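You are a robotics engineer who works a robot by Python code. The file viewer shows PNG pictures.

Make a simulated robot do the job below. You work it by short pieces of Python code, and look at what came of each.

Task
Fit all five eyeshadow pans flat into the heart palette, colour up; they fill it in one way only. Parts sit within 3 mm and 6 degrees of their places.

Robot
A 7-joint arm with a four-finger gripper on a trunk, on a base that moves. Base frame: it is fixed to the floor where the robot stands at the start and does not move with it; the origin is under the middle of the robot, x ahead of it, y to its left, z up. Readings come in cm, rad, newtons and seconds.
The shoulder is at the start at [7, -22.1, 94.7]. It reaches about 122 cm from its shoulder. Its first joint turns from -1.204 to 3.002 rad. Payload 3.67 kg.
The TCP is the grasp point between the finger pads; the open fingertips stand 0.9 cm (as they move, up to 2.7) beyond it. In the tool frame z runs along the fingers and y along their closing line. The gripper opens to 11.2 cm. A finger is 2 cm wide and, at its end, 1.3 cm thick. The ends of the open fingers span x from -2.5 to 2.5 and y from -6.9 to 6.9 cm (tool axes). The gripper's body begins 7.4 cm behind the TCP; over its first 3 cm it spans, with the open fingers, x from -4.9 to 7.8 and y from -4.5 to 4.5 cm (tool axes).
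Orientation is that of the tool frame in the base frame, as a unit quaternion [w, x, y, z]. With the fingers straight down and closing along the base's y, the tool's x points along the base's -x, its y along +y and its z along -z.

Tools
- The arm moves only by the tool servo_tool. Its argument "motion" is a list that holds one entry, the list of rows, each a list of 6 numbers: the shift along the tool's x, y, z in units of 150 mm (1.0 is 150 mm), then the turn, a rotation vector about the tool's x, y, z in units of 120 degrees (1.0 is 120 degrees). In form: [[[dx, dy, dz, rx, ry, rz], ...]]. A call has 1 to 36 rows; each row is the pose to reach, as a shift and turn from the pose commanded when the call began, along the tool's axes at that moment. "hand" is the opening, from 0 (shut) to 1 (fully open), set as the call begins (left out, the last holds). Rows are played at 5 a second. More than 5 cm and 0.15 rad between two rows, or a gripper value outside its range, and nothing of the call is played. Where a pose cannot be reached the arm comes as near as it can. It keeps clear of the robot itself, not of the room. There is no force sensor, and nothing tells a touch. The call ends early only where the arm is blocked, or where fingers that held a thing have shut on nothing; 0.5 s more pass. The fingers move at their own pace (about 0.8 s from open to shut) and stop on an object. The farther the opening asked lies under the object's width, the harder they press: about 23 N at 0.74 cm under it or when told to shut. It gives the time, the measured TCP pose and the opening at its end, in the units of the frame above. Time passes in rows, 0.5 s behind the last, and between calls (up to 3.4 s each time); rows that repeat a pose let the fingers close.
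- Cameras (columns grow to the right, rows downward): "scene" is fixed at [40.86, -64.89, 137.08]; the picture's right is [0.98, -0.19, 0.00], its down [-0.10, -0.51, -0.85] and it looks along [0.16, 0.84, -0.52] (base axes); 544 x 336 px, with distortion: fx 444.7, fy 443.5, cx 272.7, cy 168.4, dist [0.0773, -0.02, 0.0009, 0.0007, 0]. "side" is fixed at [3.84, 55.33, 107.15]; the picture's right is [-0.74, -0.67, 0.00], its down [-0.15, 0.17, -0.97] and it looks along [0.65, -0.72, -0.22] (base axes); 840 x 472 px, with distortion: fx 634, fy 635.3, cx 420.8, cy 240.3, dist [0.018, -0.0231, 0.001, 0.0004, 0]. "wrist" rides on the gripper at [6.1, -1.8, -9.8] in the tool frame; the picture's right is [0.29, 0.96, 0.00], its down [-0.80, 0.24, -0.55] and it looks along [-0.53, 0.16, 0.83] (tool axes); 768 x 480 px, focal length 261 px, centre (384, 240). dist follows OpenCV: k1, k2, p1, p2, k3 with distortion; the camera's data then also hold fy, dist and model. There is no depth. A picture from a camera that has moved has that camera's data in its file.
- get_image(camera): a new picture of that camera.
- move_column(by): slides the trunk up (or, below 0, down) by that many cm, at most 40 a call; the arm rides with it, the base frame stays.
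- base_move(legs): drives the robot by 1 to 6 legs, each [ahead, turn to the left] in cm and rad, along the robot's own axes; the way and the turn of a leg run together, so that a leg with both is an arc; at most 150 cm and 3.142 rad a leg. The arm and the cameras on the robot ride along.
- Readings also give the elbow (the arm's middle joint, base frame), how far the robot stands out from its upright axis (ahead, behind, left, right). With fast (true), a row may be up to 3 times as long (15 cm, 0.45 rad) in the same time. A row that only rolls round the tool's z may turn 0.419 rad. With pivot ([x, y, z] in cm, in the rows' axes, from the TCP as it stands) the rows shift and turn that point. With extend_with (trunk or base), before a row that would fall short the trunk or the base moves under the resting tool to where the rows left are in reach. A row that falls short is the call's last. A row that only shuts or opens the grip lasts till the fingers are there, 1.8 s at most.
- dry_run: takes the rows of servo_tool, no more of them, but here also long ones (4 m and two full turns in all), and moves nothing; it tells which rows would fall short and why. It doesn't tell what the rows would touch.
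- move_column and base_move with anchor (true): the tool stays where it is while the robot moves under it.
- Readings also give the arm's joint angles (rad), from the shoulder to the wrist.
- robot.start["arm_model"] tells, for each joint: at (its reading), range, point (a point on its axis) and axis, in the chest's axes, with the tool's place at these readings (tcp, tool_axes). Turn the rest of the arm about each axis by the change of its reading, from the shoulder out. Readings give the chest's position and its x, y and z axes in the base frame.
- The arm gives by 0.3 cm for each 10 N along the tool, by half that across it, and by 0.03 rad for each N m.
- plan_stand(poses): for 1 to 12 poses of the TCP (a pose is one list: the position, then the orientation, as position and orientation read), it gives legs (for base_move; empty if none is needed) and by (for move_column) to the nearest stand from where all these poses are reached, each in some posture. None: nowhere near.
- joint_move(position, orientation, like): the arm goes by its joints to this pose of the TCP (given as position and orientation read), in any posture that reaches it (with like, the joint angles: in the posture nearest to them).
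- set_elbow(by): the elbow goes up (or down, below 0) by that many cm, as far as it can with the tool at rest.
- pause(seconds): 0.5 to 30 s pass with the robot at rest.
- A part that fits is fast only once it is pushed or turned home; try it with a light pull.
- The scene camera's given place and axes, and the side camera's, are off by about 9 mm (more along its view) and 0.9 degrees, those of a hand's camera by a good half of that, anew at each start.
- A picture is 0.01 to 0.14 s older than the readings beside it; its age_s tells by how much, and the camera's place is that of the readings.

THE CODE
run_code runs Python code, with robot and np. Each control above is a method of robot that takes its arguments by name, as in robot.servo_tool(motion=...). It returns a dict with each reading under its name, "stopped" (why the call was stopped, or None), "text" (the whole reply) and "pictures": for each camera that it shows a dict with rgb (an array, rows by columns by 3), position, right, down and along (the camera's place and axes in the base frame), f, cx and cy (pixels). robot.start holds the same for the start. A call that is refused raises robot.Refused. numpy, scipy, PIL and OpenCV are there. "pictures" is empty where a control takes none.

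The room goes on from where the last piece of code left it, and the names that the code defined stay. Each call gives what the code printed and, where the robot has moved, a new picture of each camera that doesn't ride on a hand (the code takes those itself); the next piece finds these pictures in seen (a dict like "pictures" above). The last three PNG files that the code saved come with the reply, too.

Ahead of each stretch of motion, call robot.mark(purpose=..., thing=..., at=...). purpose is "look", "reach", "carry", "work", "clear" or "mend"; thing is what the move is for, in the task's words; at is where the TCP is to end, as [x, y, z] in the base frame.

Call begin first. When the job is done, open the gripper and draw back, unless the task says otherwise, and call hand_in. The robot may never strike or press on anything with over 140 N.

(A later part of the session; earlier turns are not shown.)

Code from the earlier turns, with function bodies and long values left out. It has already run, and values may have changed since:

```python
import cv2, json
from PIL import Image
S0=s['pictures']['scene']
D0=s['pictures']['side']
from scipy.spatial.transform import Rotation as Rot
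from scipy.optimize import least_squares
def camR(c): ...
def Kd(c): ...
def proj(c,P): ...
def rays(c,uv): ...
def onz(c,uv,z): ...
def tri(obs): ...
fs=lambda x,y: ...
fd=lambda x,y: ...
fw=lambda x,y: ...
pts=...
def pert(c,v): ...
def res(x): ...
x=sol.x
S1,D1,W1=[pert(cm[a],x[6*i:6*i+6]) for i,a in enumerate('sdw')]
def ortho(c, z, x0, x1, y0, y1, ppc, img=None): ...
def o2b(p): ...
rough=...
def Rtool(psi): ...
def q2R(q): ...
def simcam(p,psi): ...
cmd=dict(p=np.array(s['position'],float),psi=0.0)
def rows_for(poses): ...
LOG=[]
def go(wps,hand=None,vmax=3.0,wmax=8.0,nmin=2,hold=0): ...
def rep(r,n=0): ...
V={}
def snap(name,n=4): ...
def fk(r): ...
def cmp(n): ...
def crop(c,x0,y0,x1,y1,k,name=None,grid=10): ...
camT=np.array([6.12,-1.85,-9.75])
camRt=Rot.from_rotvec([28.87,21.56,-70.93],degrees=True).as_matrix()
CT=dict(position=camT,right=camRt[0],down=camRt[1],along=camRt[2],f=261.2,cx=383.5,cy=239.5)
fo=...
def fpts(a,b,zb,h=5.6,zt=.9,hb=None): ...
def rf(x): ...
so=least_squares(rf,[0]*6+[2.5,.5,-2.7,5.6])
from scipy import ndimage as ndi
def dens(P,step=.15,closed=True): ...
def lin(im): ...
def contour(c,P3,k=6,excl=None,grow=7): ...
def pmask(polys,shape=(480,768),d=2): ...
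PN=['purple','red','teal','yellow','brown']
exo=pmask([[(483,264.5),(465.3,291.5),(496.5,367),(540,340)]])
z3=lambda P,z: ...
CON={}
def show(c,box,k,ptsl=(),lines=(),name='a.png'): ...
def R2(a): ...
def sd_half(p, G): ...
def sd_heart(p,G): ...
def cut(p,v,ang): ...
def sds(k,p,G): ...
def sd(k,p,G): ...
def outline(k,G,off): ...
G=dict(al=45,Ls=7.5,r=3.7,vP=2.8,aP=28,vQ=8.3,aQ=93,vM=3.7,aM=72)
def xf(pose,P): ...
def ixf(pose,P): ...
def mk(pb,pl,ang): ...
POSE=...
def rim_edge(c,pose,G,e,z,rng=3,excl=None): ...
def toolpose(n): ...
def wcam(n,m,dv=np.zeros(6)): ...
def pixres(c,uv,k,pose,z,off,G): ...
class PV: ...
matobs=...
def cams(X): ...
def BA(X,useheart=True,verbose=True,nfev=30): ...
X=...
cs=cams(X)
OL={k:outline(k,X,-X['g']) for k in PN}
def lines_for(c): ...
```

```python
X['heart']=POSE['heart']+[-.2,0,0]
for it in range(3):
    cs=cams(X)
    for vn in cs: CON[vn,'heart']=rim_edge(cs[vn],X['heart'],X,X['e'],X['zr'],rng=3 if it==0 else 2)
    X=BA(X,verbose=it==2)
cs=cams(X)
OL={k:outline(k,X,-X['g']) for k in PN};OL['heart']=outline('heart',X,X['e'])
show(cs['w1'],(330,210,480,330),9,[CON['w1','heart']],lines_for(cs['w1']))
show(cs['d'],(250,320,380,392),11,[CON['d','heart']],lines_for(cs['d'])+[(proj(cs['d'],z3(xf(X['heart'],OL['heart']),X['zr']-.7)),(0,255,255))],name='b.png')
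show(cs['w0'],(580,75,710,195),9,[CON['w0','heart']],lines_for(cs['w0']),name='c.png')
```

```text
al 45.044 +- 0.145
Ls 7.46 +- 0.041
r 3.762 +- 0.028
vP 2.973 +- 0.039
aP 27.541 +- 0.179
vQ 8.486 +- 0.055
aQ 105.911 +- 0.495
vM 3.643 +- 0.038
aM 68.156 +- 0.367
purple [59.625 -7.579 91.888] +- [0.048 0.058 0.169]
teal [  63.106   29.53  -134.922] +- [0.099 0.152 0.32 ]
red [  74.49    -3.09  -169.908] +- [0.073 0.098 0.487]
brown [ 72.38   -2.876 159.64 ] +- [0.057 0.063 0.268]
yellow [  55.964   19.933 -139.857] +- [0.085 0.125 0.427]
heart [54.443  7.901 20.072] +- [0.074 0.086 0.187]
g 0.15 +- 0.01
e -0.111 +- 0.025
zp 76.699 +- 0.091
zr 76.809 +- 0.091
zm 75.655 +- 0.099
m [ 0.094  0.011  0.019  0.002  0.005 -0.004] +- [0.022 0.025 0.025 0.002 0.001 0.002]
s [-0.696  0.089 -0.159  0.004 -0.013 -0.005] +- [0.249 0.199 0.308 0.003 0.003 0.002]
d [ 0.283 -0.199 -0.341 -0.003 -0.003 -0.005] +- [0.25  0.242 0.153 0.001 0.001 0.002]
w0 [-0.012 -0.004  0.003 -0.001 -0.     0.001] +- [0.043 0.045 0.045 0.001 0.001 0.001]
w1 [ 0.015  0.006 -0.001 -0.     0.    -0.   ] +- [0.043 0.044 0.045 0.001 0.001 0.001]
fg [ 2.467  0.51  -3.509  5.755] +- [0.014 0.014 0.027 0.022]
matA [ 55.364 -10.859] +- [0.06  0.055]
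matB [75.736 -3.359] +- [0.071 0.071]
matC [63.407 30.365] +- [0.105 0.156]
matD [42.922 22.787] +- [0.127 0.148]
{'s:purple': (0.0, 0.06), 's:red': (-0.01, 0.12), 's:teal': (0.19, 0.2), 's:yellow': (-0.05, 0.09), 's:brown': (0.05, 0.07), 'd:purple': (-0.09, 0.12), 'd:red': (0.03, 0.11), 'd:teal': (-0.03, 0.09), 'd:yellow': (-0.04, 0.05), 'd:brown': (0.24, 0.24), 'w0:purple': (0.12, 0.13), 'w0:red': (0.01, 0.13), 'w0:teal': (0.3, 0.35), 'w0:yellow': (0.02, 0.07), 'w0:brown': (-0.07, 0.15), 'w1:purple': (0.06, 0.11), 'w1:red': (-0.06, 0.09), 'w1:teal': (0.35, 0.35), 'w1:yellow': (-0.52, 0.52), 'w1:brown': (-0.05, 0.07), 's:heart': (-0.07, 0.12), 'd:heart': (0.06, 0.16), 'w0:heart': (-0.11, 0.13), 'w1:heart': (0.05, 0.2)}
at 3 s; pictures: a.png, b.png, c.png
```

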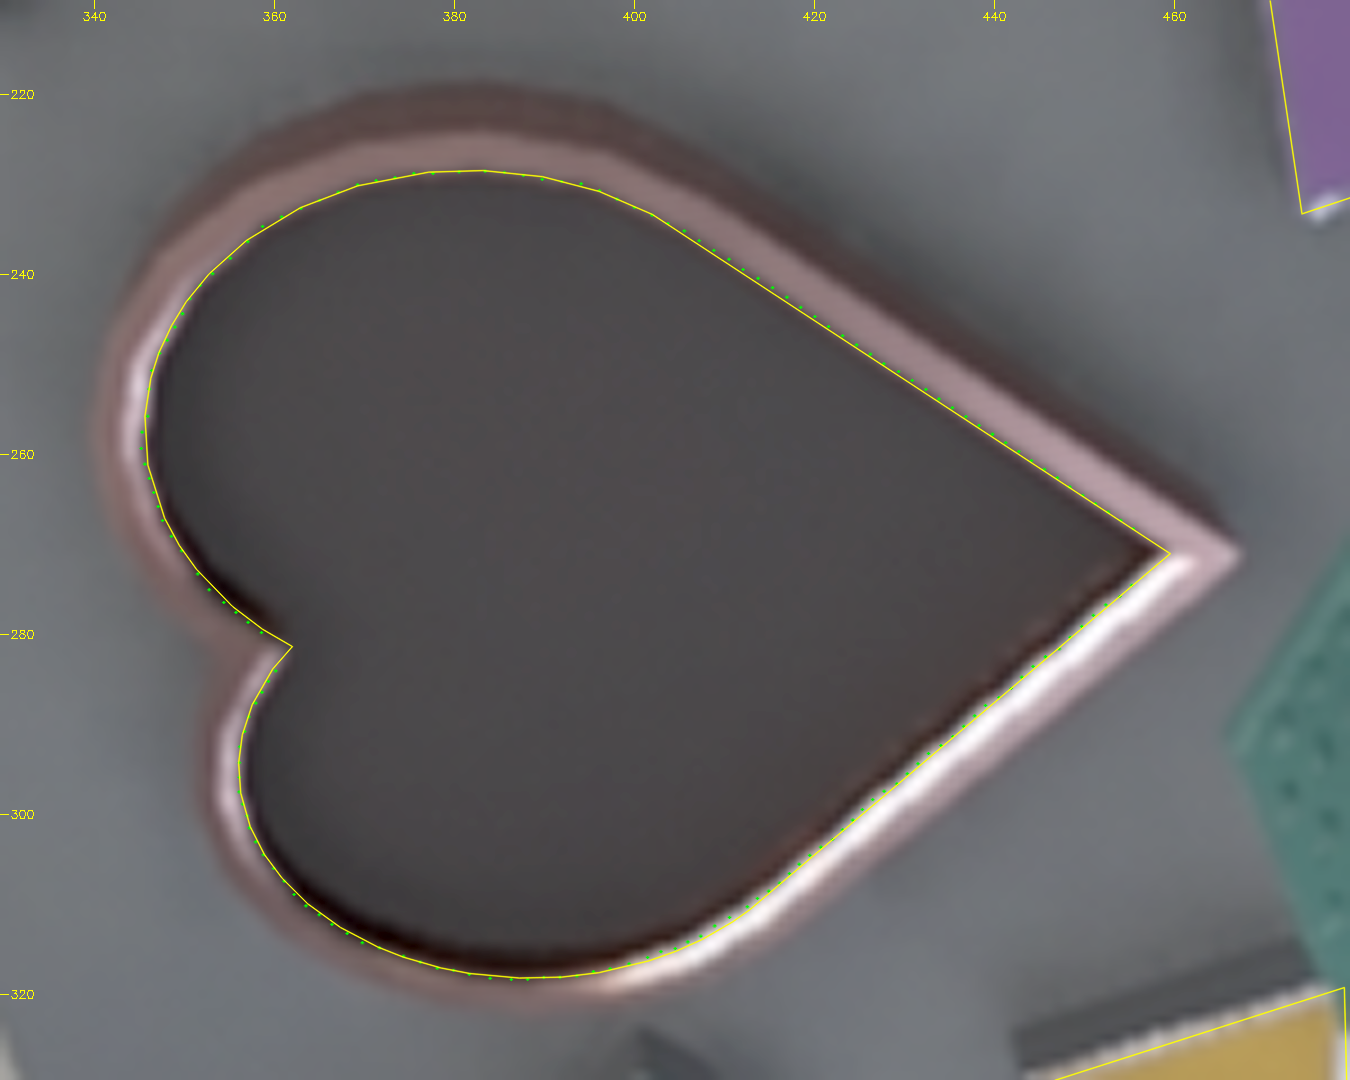

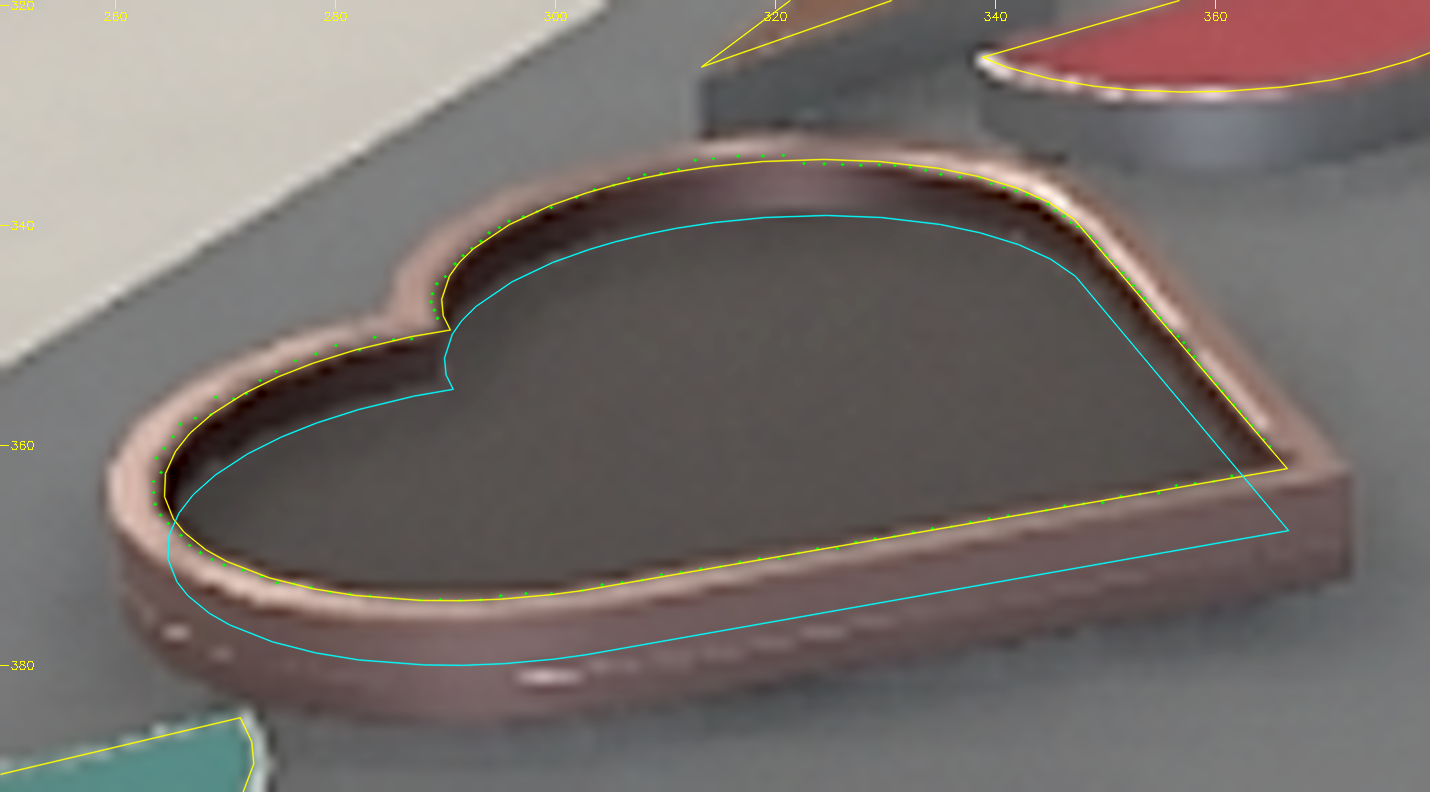

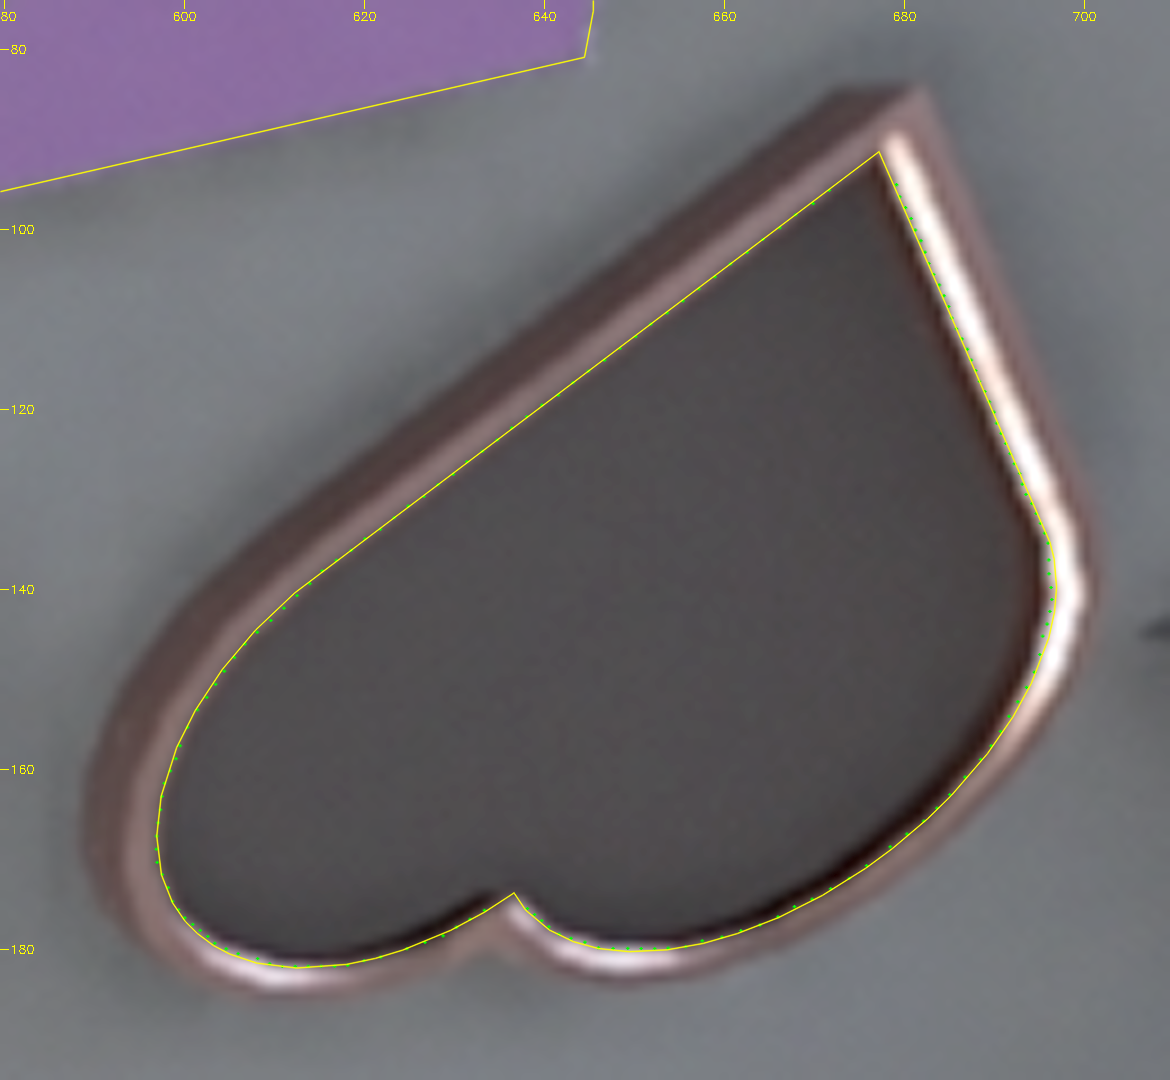

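```python
RIM=.08
OO={k:outline(k,X,-X['g']+RIM) for k in PN}
def centroid(P):
    m=cv2.moments(P.astype(np.float32));return np.array([m['m10'],m['m01']])/m['m00']
def grasp_local(k,ang):
    """ang: psi in the pan's heart frame (parallel to the flat edge). centre on the apex opposite"""
    Q=dens(OO[k],.02)@R2(ang);lo,hi=Q[:,1].min(),Q[:,1].max()
    a=Q[Q[:,1]<lo+.06];b=Q[Q[:,1]>hi-.06]
    sg=1 if np.ptp(a[:,0])>np.ptp(b[:,0]) else -1
    top=(sg*Q[:,1]).max()
    for d in np.arange(0,1,.005):
        q=Q[sg*Q[:,1]>=top-d]
        if np.ptp(q[:,0])>=1.02:break
    cx=(q[:,0].min()+q[:,0].max())/2;cy=(lo+hi)/2
    return dict(c=R2(ang)@[cx,cy],w=hi-lo,pen=d,sg=sg,ang=ang,com=centroid(OO[k])@R2(ang)-[cx,cy],flat=((a if sg>0 else b)[:,0].min()-cx,(a if sg>0 else b)[:,0].max()-cx))
GR={'red':grasp_local('red',-X['aQ']+360),'brown':grasp_local('brown',-X['al']),'purple':grasp_local('purple',X['aP']),'teal':grasp_local('teal',X['aP']),'yellow':grasp_local('yellow',180-X['aQ'])}
def fingers(c,psi,w):
    return [xf(np.r_[c,psi],[(a*.5,b*w/2),(a*2.5,b*w/2),(a*2.5,b*(w/2+1.3)),(a*.5,b*(w/2+1.3))]) for a in(1,-1) for b in (1,-1)]
im=ortho(cs['w0'],X['zp'],42,78,-12,32,32);b2o=lambda P:(np.c_[(32-P[:,1])*32,(78-P[:,0])*32]*16).astype(np.int32)
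COL=dict(red=(255,60,60),brown=(200,130,60),purple=(220,120,255),teal=(0,255,220),yellow=(255,255,0))
for k,g in GR.items():
    print(k,{a:np.round(b,2) for a,b in g.items()},'pick',xf(X[k],g['c']).round(2),round(X[k][2]+g['ang'],1),'place',xf(X['heart'],g['c']).round(2),round(X['heart'][2]+g['ang'],1))
    for P in [xf(X[k],OO[k]),xf(X['heart'],OO[k])]+fingers(xf(X[k],g['c']),X[k][2]+g['ang'],g['w']+.9)+fingers(xf(X['heart'],g['c']),X['heart'][2]+g['ang'],g['w']):
        cv2.polylines(im,[b2o(P)],True,COL[k],1,cv2.LINE_AA,4)
Image.fromarray(im).save('a.png')
crop(V['w1']['side'],305,170,430,275,9,'b.png')
```

```text
red {'c': array([ 9.65, -3.1 ]), 'w': np.float64(3.82), 'pen': np.float64(0.04), 'sg': np.int64(1), 'ang': np.float64(254.09), 'com': array([ 0.2 , -0.23]), 'flat': array([-2.63,  3.7 ])} pick [64.45 -1.73] 84.2 place [64.57  8.3 ] 274.2
brown {'c': array([ 2.88, -1.07]), 'w': np.float64(2.44), 'pen': np.float64(0.32), 'sg': np.int64(1), 'ang': np.float64(-45.04), 'com': array([ 0.88, -0.4 ]), 'flat': array([-2.63,  5.24])} pick [70.05 -0.87] 114.6 place [57.51  7.89] -25.0
purple {'c': array([7.1 , 4.28]), 'w': np.float64(3.66), 'pen': np.float64(0.03), 'sg': np.int64(1), 'ang': np.float64(27.54), 'com': array([-1.43, -0.33]), 'flat': array([-5.73,  3.67])} pick [55.11 -0.63] 119.4 place [59.64 14.36] 47.6
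teal {'c': array([9.86, 1.6 ]), 'w': np.float64(3.41), 'pen': np.float64(0.24), 'sg': np.int64(-1), 'ang': np.float64(27.54), 'com': array([-1.09,  0.49]), 'flat': array([-6.6 ,  2.47])} pick [57.28 21.42] -107.4 place [63.15 12.78] 47.6
yellow {'c': array([ 5.81, -0.99]), 'w': np.float64(4.48), 'pen': np.float64(0.66), 'sg': np.int64(1), 'ang': np.float64(74.09), 'com': array([-1.11, -0.72]), 'flat': array([-4.68,  1.6 ])} pick [50.89 16.95] -65.8 place [60.24  8.96] 94.2
at 3 s; pictures: a.png, b.png
```

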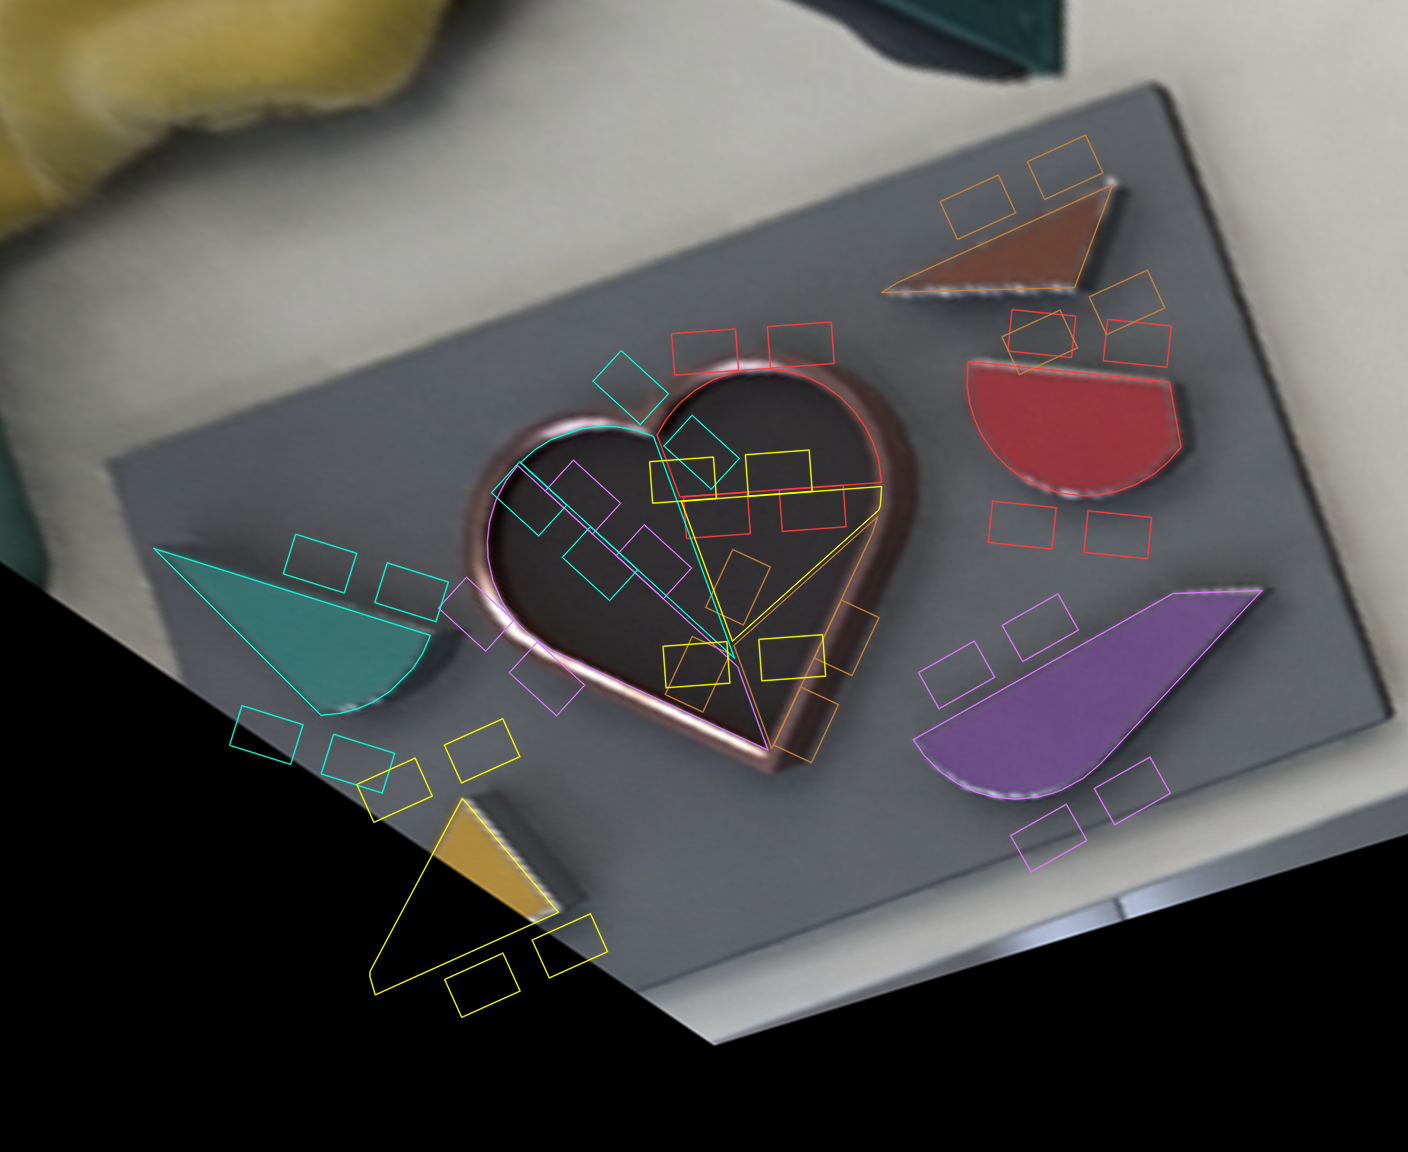

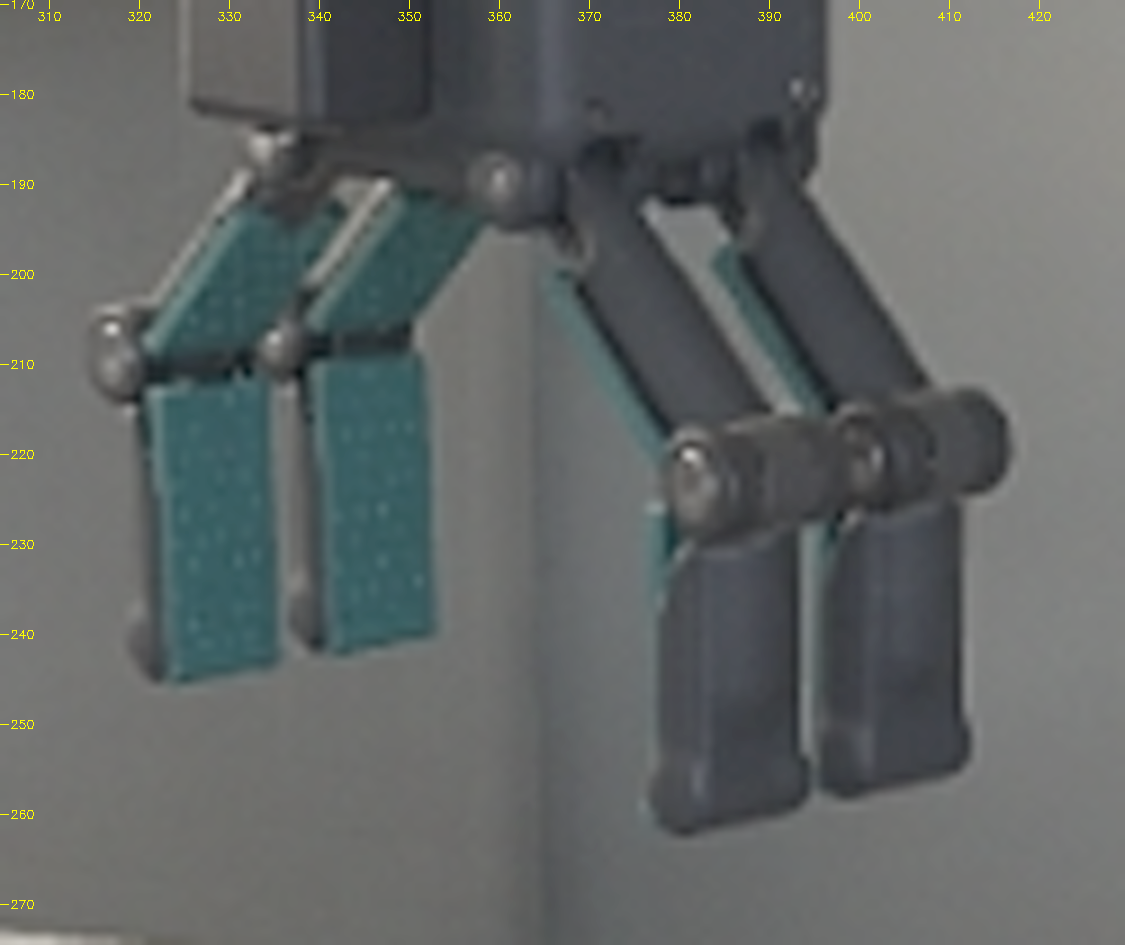

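```python
robot.mark(purpose='reach',thing='red eyeshadow pan',at=[64.45,-1.73,78.7])
r=go([(64.47,-1.72,80.8,84.2)],hand=4.8/11.2,vmax=2.2)
c=snap('w2');cmp('w2');print(toolpose('w2')[0])
crop(c,280,130,480,330,6,'a.png')
```

```text
rows 6 stopped None t 4.7 pos [64.4, -1.95, 80.73] err [-0.07 -0.23 -0.07] rot err [ 0.16 -0.01  0.21] grip 4.82 q [2.573, 0.059, 0.471, 1.974, -0.452, -0.719, -0.745]
[array([65.53, -8.19, 90.43]), array([65.53, -8.19, 90.43]), array([65.53, -8.19, 90.43]), array([65.53, -8.19, 90.43])] 9.811555989583333
w2 cmd [64.47 -1.72 80.8 ] [ 6.33  -1.708 -9.63 ] [ 28.975  21.607 -70.701]
w2 read [64.4  -1.95 80.73] [ 6.073 -1.731 -9.717] [ 28.837  21.536 -70.935]
w2 fk [64.39 -1.84 80.74] [ 6.193 -1.764 -9.702] [ 28.959  21.534 -70.953]
[64.28772157 -1.89769337 80.69331568]
at 5 s; pictures: scene, side, w2.png, a.png
```

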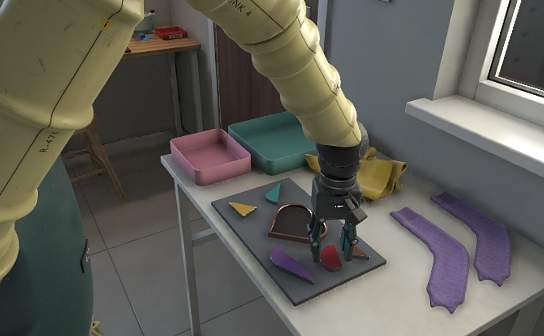

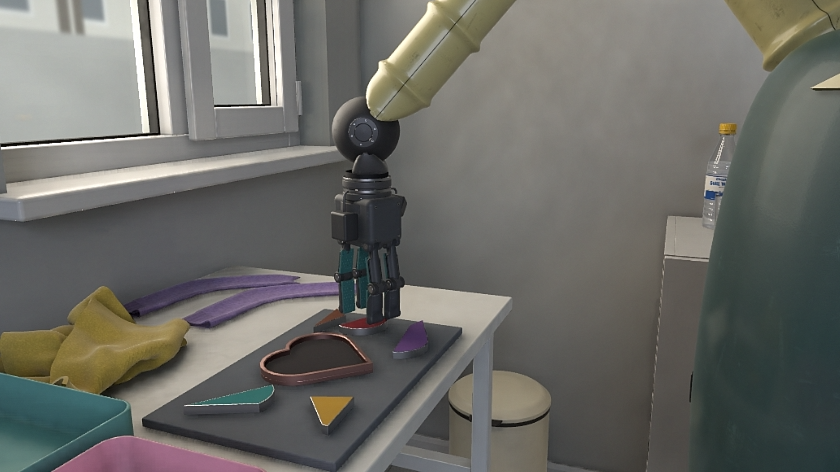

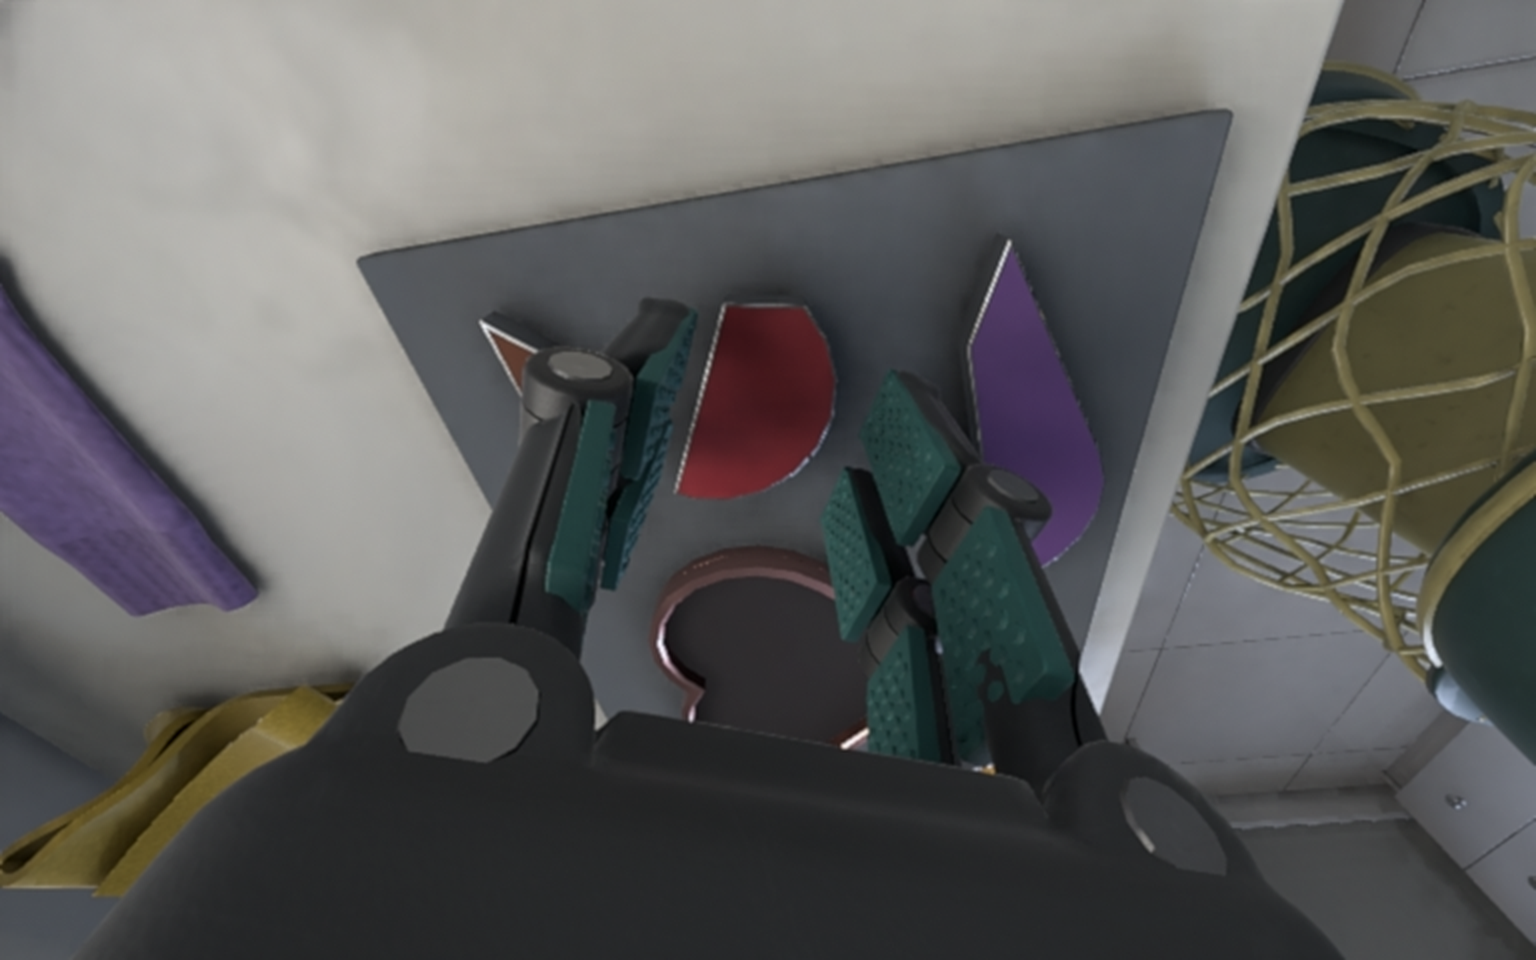

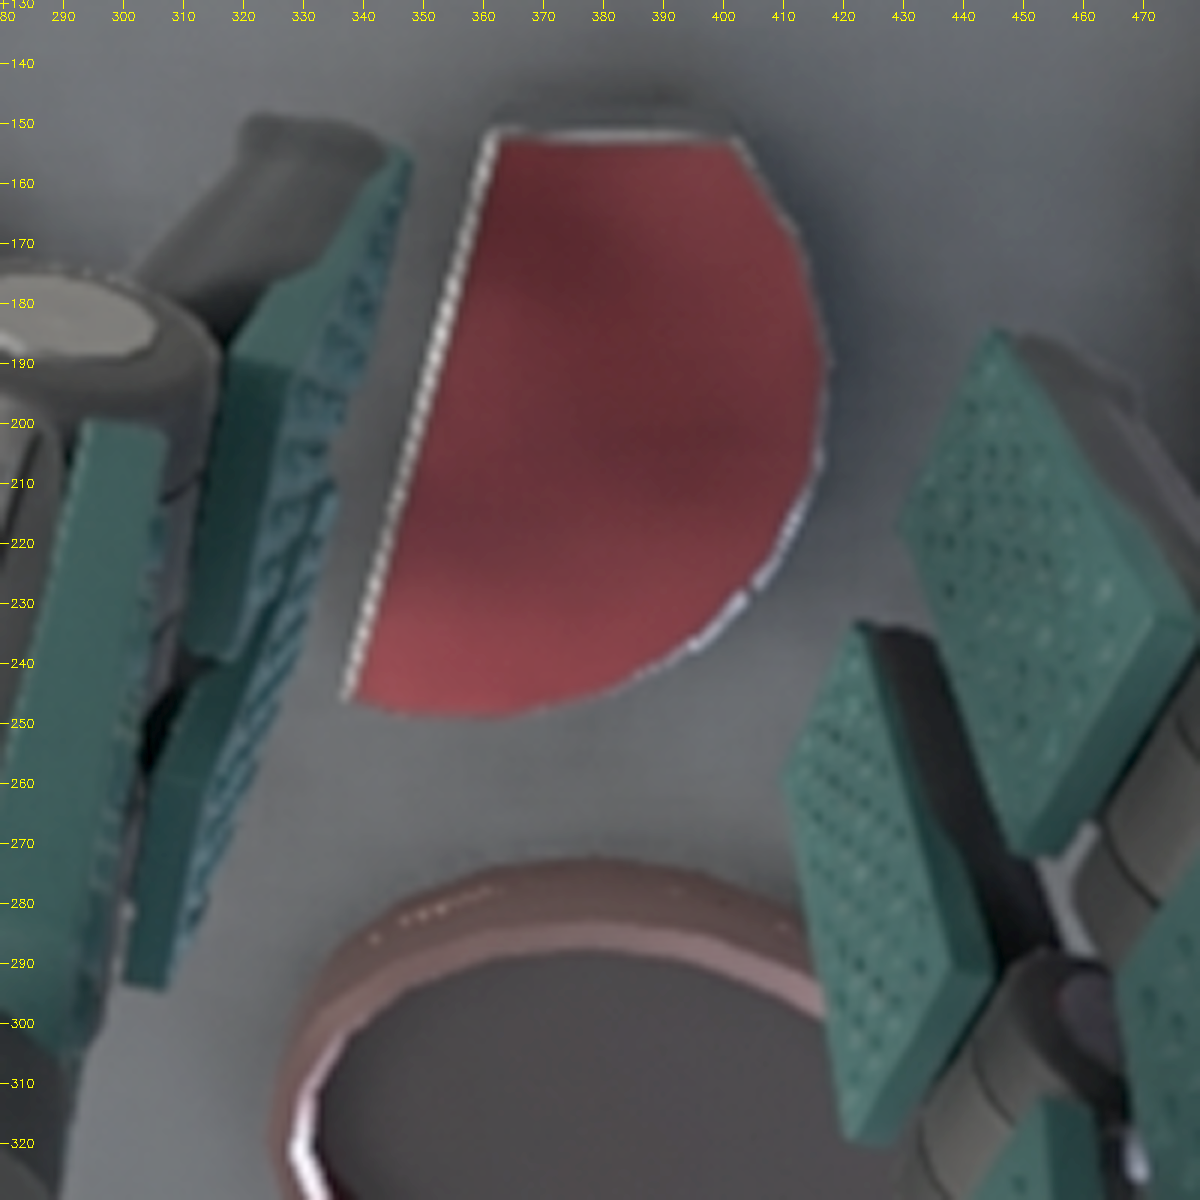

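```python
ct=pert(CT,X['m'])
def onax(c,uv,ax,val):
    r=rays(c,uv);return c['position']+r*((val-c['position'][ax])/r[:,ax])[:,None]
print('caps',onax(ct,[(234,355),(290,183),(126,172),(506,244),(615,299),(588,412)],0,2.65).round(2))
fo2=np.array([(348.5,155.5),(328.5,190.5),(444.7,183.5),(428.5,216),(422,232.7),(409.3,259.5),(471.5,231),(448,271),(438,291),(420,319.5)])
idx=[0,4,5,6,7,8,9,10,11,12]
s2=least_squares(lambda x:(proj(ct,fpts(X['fg'][0],X['fg'][1],x[0],h=x[1],zt=x[2],hb=x[3])[idx]+[0,x[4],0])-fo2).ravel(),[-2,2.4,2.6,2.5,0]);print(s2.x,s2.fun.round(1))
def col_edge(c,k,P3f,rng=3,excl=None,step=.12):
    """P3f maps pan-frame 2D points to 3D"""
    O=OL[k];P=dens(O,step);S=np.sort(sds(k,P,X),0);P=P[S[-1]-S[-2]>.22];eps=1e-3
    N=np.c_[sd(k,P+[eps,0],X)-sd(k,P-[eps,0],X),sd(k,P+[0,eps],X)-sd(k,P-[0,eps],X)];N/=np.linalg.norm(N,axis=1)[:,None];T=np.c_[-N[:,1],N[:,0]]
    f=lambda Q:proj(c,P3f(Q));u=f(P);t=f(P+.01*T)-u;t/=np.linalg.norm(t,axis=1)[:,None]
    n=np.c_[-t[:,1],t[:,0]];n*=np.sign(((f(P+.01*N)-u)*n).sum(1))[:,None]
    I=c['rgb'].astype(float);Ch=I-I.mean(2,keepdims=True);A=Ch@CDIR[k];H,Wd=A.shape
    ss=np.arange(-rng-3,rng+3.01,.1);out=[]
    for ui,ni in zip(u,n):
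        Z=ui+ni*ss[:,None]
        if Z.min()<1 or Z[:,0].max()>Wd-2 or Z[:,1].max()>H-2: continue
        Zi=Z.round().astype(int)
        if excl is not None and excl[Zi[len(ss)//2,1],Zi[len(ss)//2,0]]: continue
        pr=ndi.map_coordinates(A,[Z[:,1],Z[:,0]],order=1);g=ndi.gaussian_filter1d(np.maximum(pr,0),6,order=1)
        i=30+g[30:-30].argmin()
        hi=pr[i-28:i-16].mean();lo=max(pr[i+12:i+25].min(),min(0,BG[k]))
        ci=Ch[Zi[i-22,1],Zi[i-22,0]]
        if i in(30,len(ss)-31) or hi<8 or lo>.5*hi or ci@CDIR[k]<.93*np.linalg.norm(ci): continue
        w=pr[i-15:i+16]-(hi+lo)/2;j=np.nonzero((w[:-1]>0)&(w[1:]<=0))[0]
        if len(j)==0:continue
        j=j[0];out.append(ui+ni*(ss[i-15+j]+.1*w[j]/(w[j]-w[j+1])))
    return np.array(out).reshape(-1,2)
CDIR={};BG={}
for k in PN:
    u=proj(cs['w1'],z3(xf(X[k],[centroid(OL[k])]),X['zp']))[0].round().astype(int);v=cs['w1']['rgb'][u[1]-2:u[1]+3,u[0]-2:u[0]+3].mean((0,1));v=v-v.mean();CDIR[k]=v/np.linalg.norm(v);BG[k]=np.array([-4,0,4])@CDIR[k]
def box(xr,yr,zr): return np.array([(a,b,c) for a in xr for b in yr for c in zr])
def tipz(w): return 2.7-5.2+np.sqrt(5.2**2-(w/2-1.66)**2)
def fmask(w,d=2):
    ct=pert(CT,X['m']);h=w/2;zt=tipz(w);polys=[[(0,480),(40,480),(100,410),(220,310),(290,320),(310,352),(520,385),(540,368),(640,420),(680,480)]]
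    for a in(1,-1):
        for b in(1,-1):
            xr=(.5*a,2.5*a)
            for B in [box(xr,(b*h,b*(h+1.35)),(zt,zt-4.6)),box((.35*a,2.65*a),(b*(h+.2),b*(h+1.75)),(zt-4.3,zt-5.7)),np.vstack([box(xr,(b*(h+.1),b*(h+1.5)),(zt-5.2,)),box(xr,(b*1.8,b*3.2),(-7,))])]:
                polys.append(cv2.convexHull(proj(ct,B).astype(np.float32))[:,0])
    return pmask(polys,d=d)
print(tipz(11.2),tipz(4.8))
X['w2']=np.zeros(6);V['w2']['ex']=fmask(4.82);V['w1']['ex']=V['w0']['ex']=fmask(11.2)
matobs+=[('w2','matA',fw(1233,112)),('w2','matB',fw(357,264))]
for it in range(2):
    cs=cams(X)
    for vn in('w0','w1','w2'):
        for k in PN: CON[vn,k]=col_edge(cs[vn],k,lambda Q:z3(xf(X[k],Q),X['zp']),rng=4 if it==0 else 2,excl=V[vn]['ex'],step=.1 if vn=='w2' else .15)
    CON['w2','heart']=rim_edge(cs['w2'],X['heart'],X,X['e'],X['zr'],rng=3,excl=V['w2']['ex'])
    X=BA(X,verbose=it==1)
cs=cams(X);OL={k:outline(k,X,-X['g']) for k in PN};OL['heart']=outline('heart',X,X['e'])
c2=dict(cs['w2']);c2['rgb']=c2['rgb'].copy();c2['rgb'][V['w2']['ex'],2]+=30
show(c2,(225,100,565,380),4,[CON['w2',k] for k in OL],lines_for(c2))
print(cs['w2']['tp'])
```

```text
caps [[ 2.65 -2.79 -7.72]
 [ 2.65 -3.67 -2.32]
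 [ 2.65 -6.79 -4.02]
 [ 2.65  3.58 -2.42]
 [ 2.65  6.6  -4.08]
 [ 2.65  2.79 -7.69]]
[-1.79407077  2.42556632  2.63075816  2.57339424 -0.00512867] [-0.1 -0.7 -0.1  1.  -0.8  0.3  0.3  1.1 -0.3 -0.2  0.3 -0.3 -0.1  0.2
  0.2  0.5 -0.2 -1.5  0.5 -0. ]
0.8935821781710263 2.647076840304602
al 45.098 +- 0.132
Ls 7.427 +- 0.036
r 3.758 +- 0.026
vP 2.918 +- 0.035
aP 27.691 +- 0.166
vQ 8.464 +- 0.052
aQ 105.914 +- 0.485
vM 3.63 +- 0.039
aM 67.662 +- 0.427
purple [59.556 -7.563 91.833] +- [0.039 0.047 0.159]
teal [  63.082   29.495 -135.191] +- [0.086 0.125 0.282]
red [  74.388   -3.1   -169.924] +- [0.064 0.09  0.479]
brown [ 72.296  -2.885 159.451] +- [0.047 0.051 0.284]
yellow [  55.911   19.904 -140.131] +- [0.074 0.106 0.458]
heart [54.391  7.893 20.119] +- [0.061 0.068 0.178]
g 0.138 +- 0.01
e -0.099 +- 0.025
zp 76.733 +- 0.067
zr 76.848 +- 0.067
zm 75.712 +- 0.074
m [ 0.092 -0.003  0.015  0.001  0.005 -0.005] +- [0.021 0.023 0.025 0.001 0.001 0.002]
s [-0.851  0.13  -0.166  0.004 -0.013 -0.006] +- [0.243 0.186 0.305 0.003 0.003 0.002]
d [ 0.181 -0.167 -0.215 -0.002 -0.003 -0.005] +- [0.226 0.209 0.15  0.001 0.001 0.002]
w0 [-0.033  0.007 -0.002 -0.001  0.     0.001] +- [0.041 0.043 0.044 0.001 0.001 0.001]
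w1 [-0.04   0.01   0.028 -0.     0.001 -0.   ] +- [0.034 0.034 0.033 0.001 0.001 0.001]
fg [ 2.467  0.51  -3.509  5.759] +- [0.014 0.014 0.027 0.022]
matA [ 55.275 -10.845] +- [0.05  0.042]
matB [75.69  -3.332] +- [0.055 0.054]
matC [63.331 30.381] +- [0.093 0.131]
matD [42.854 22.796] +- [0.114 0.127]
w2 [ 0.077 -0.017 -0.024  0.    -0.     0.   ] +- [0.034 0.034 0.038 0.001 0.001 0.001]
{'s:purple': (0.03, 0.07), 's:red': (-0.03, 0.12), 's:teal': (0.15, 0.17), 's:yellow': (-0.05, 0.09), 's:brown': (-0.03, 0.11), 'd:purple': (-0.05, 0.11), 'd:red': (0.01, 0.11), 'd:teal': (-0.13, 0.14), 'd:yellow': (-0.01, 0.06), 'd:brown': (0.14, 0.19), 'w0:purple': (0.1, 0.13), 'w0:red': (0.05, 0.11), 'w0:teal': (0.22, 0.22), 'w0:yellow': (-0.03, 0.09), 'w0:brown': (0.05, 0.25), 'w1:purple': (0.06, 0.08), 'w1:red': (-0.02, 0.07), 'w1:teal': (0.15, 0.15), 'w1:yellow': (-0.44, 0.48), 'w1:brown': (-0.07, 0.09), 's:heart': (-0.07, 0.14), 'd:heart': (-0.0, 0.16), 'w0:heart': (-0.09, 0.17), 'w1:heart': (0.03, 0.19), 'w2:purple': (0.01, 0.08), 'w2:red': (-0.04, 0.12), 'w2:brown': (-0.19, 0.23), 'w2:heart': (0.01, 0.12)}
[64.36502723 -1.91467291 80.66906209]
at 5 s; pictures: a.png
```

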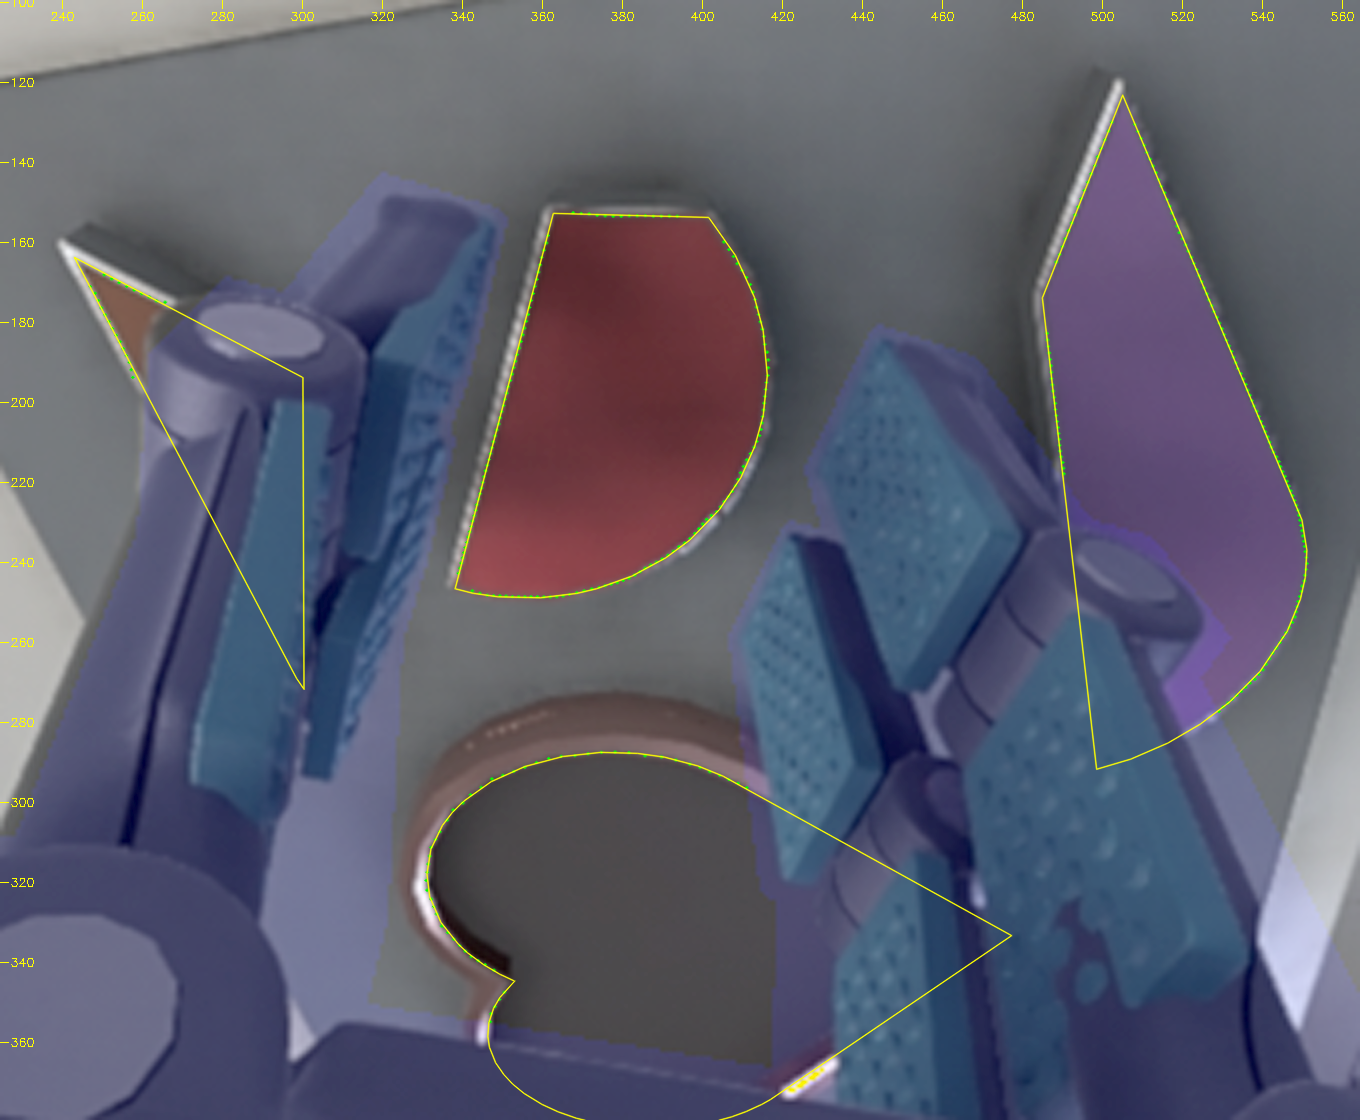

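```python
def tipz(w): return 2.69-5.4+np.sqrt(5.4**2-(w/2-1.585)**2)
def regr():
    global OO,GR
    OO={k:outline(k,X,-X['g']+RIM) for k in PN}
    GR={'red':grasp_local('red',-X['aQ']+360),'brown':grasp_local('brown',-X['al']),'purple':grasp_local('purple',X['aP']),'teal':grasp_local('teal',X['aP']),'yellow':grasp_local('yellow',180-X['aQ'])}
regr()
def yaw(R): return np.degrees(np.arctan2(-R[1,0],-R[0,0]))
wrap=lambda a:(a+180)%360-180
g=GR['red'];tgt=np.r_[xf(X['red'],g['c']),X['zp']-.5+tipz(g['w']),X['red'][2]+g['ang']]
err=np.r_[cs['w2']['tp']-cmd['p'],wrap(yaw(cs['w2']['tR'])-cmd['psi'])];print(tgt,err,g['w'])
go([tgt-err],vmax=1.2)
def grip(w,n=2):
    r=robot.servo_tool(motion=[[[0,0,0,0,0,0]]*n],hand=float(w/11.2));LOG.append((np.r_[cmd['p'],cmd['psi']],r));rep(r,n);return r
grip(g['w']-.55)
c=snap('w3');print(toolpose('w3')[0])
crop(c,280,130,480,330,6,'a.png');crop(V['w3']['side'],305,260,430,360,9,'b.png')
```

```text
[64.36992685 -1.70685284 78.91257041 84.16203986] [-0.10497277 -0.19467291 -0.13093791  0.2205973 ] 3.8337528251601363
rows 4 stopped None t 5.9 pos [64.51, -1.64, 79.0] err [ 0.04 -0.13 -0.04] rot err [ 0.15 -0.17 -0.02] grip 4.82 q [2.548, 0.042, 0.464, 1.974, -0.456, -0.688, -0.731]
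rows 2 stopped None t 6.9 pos [64.53, -1.66, 78.97] err [ 0.06 -0.15 -0.07] rot err [ 0.15 -0.17 -0.1 ] grip 3.88 q [2.548, 0.042, 0.464, 1.974, -0.456, -0.688, -0.731]
[array([65.63, -7.82, 88.63]), array([65.63, -7.82, 88.63]), array([65.63, -7.82, 88.63]), array([65.63, -7.82, 88.63])] 3.3781602647569446
[64.44283603 -1.50965687 78.89811368]
at 7 s; pictures: scene, side, w3.png, a.png, b.png
```

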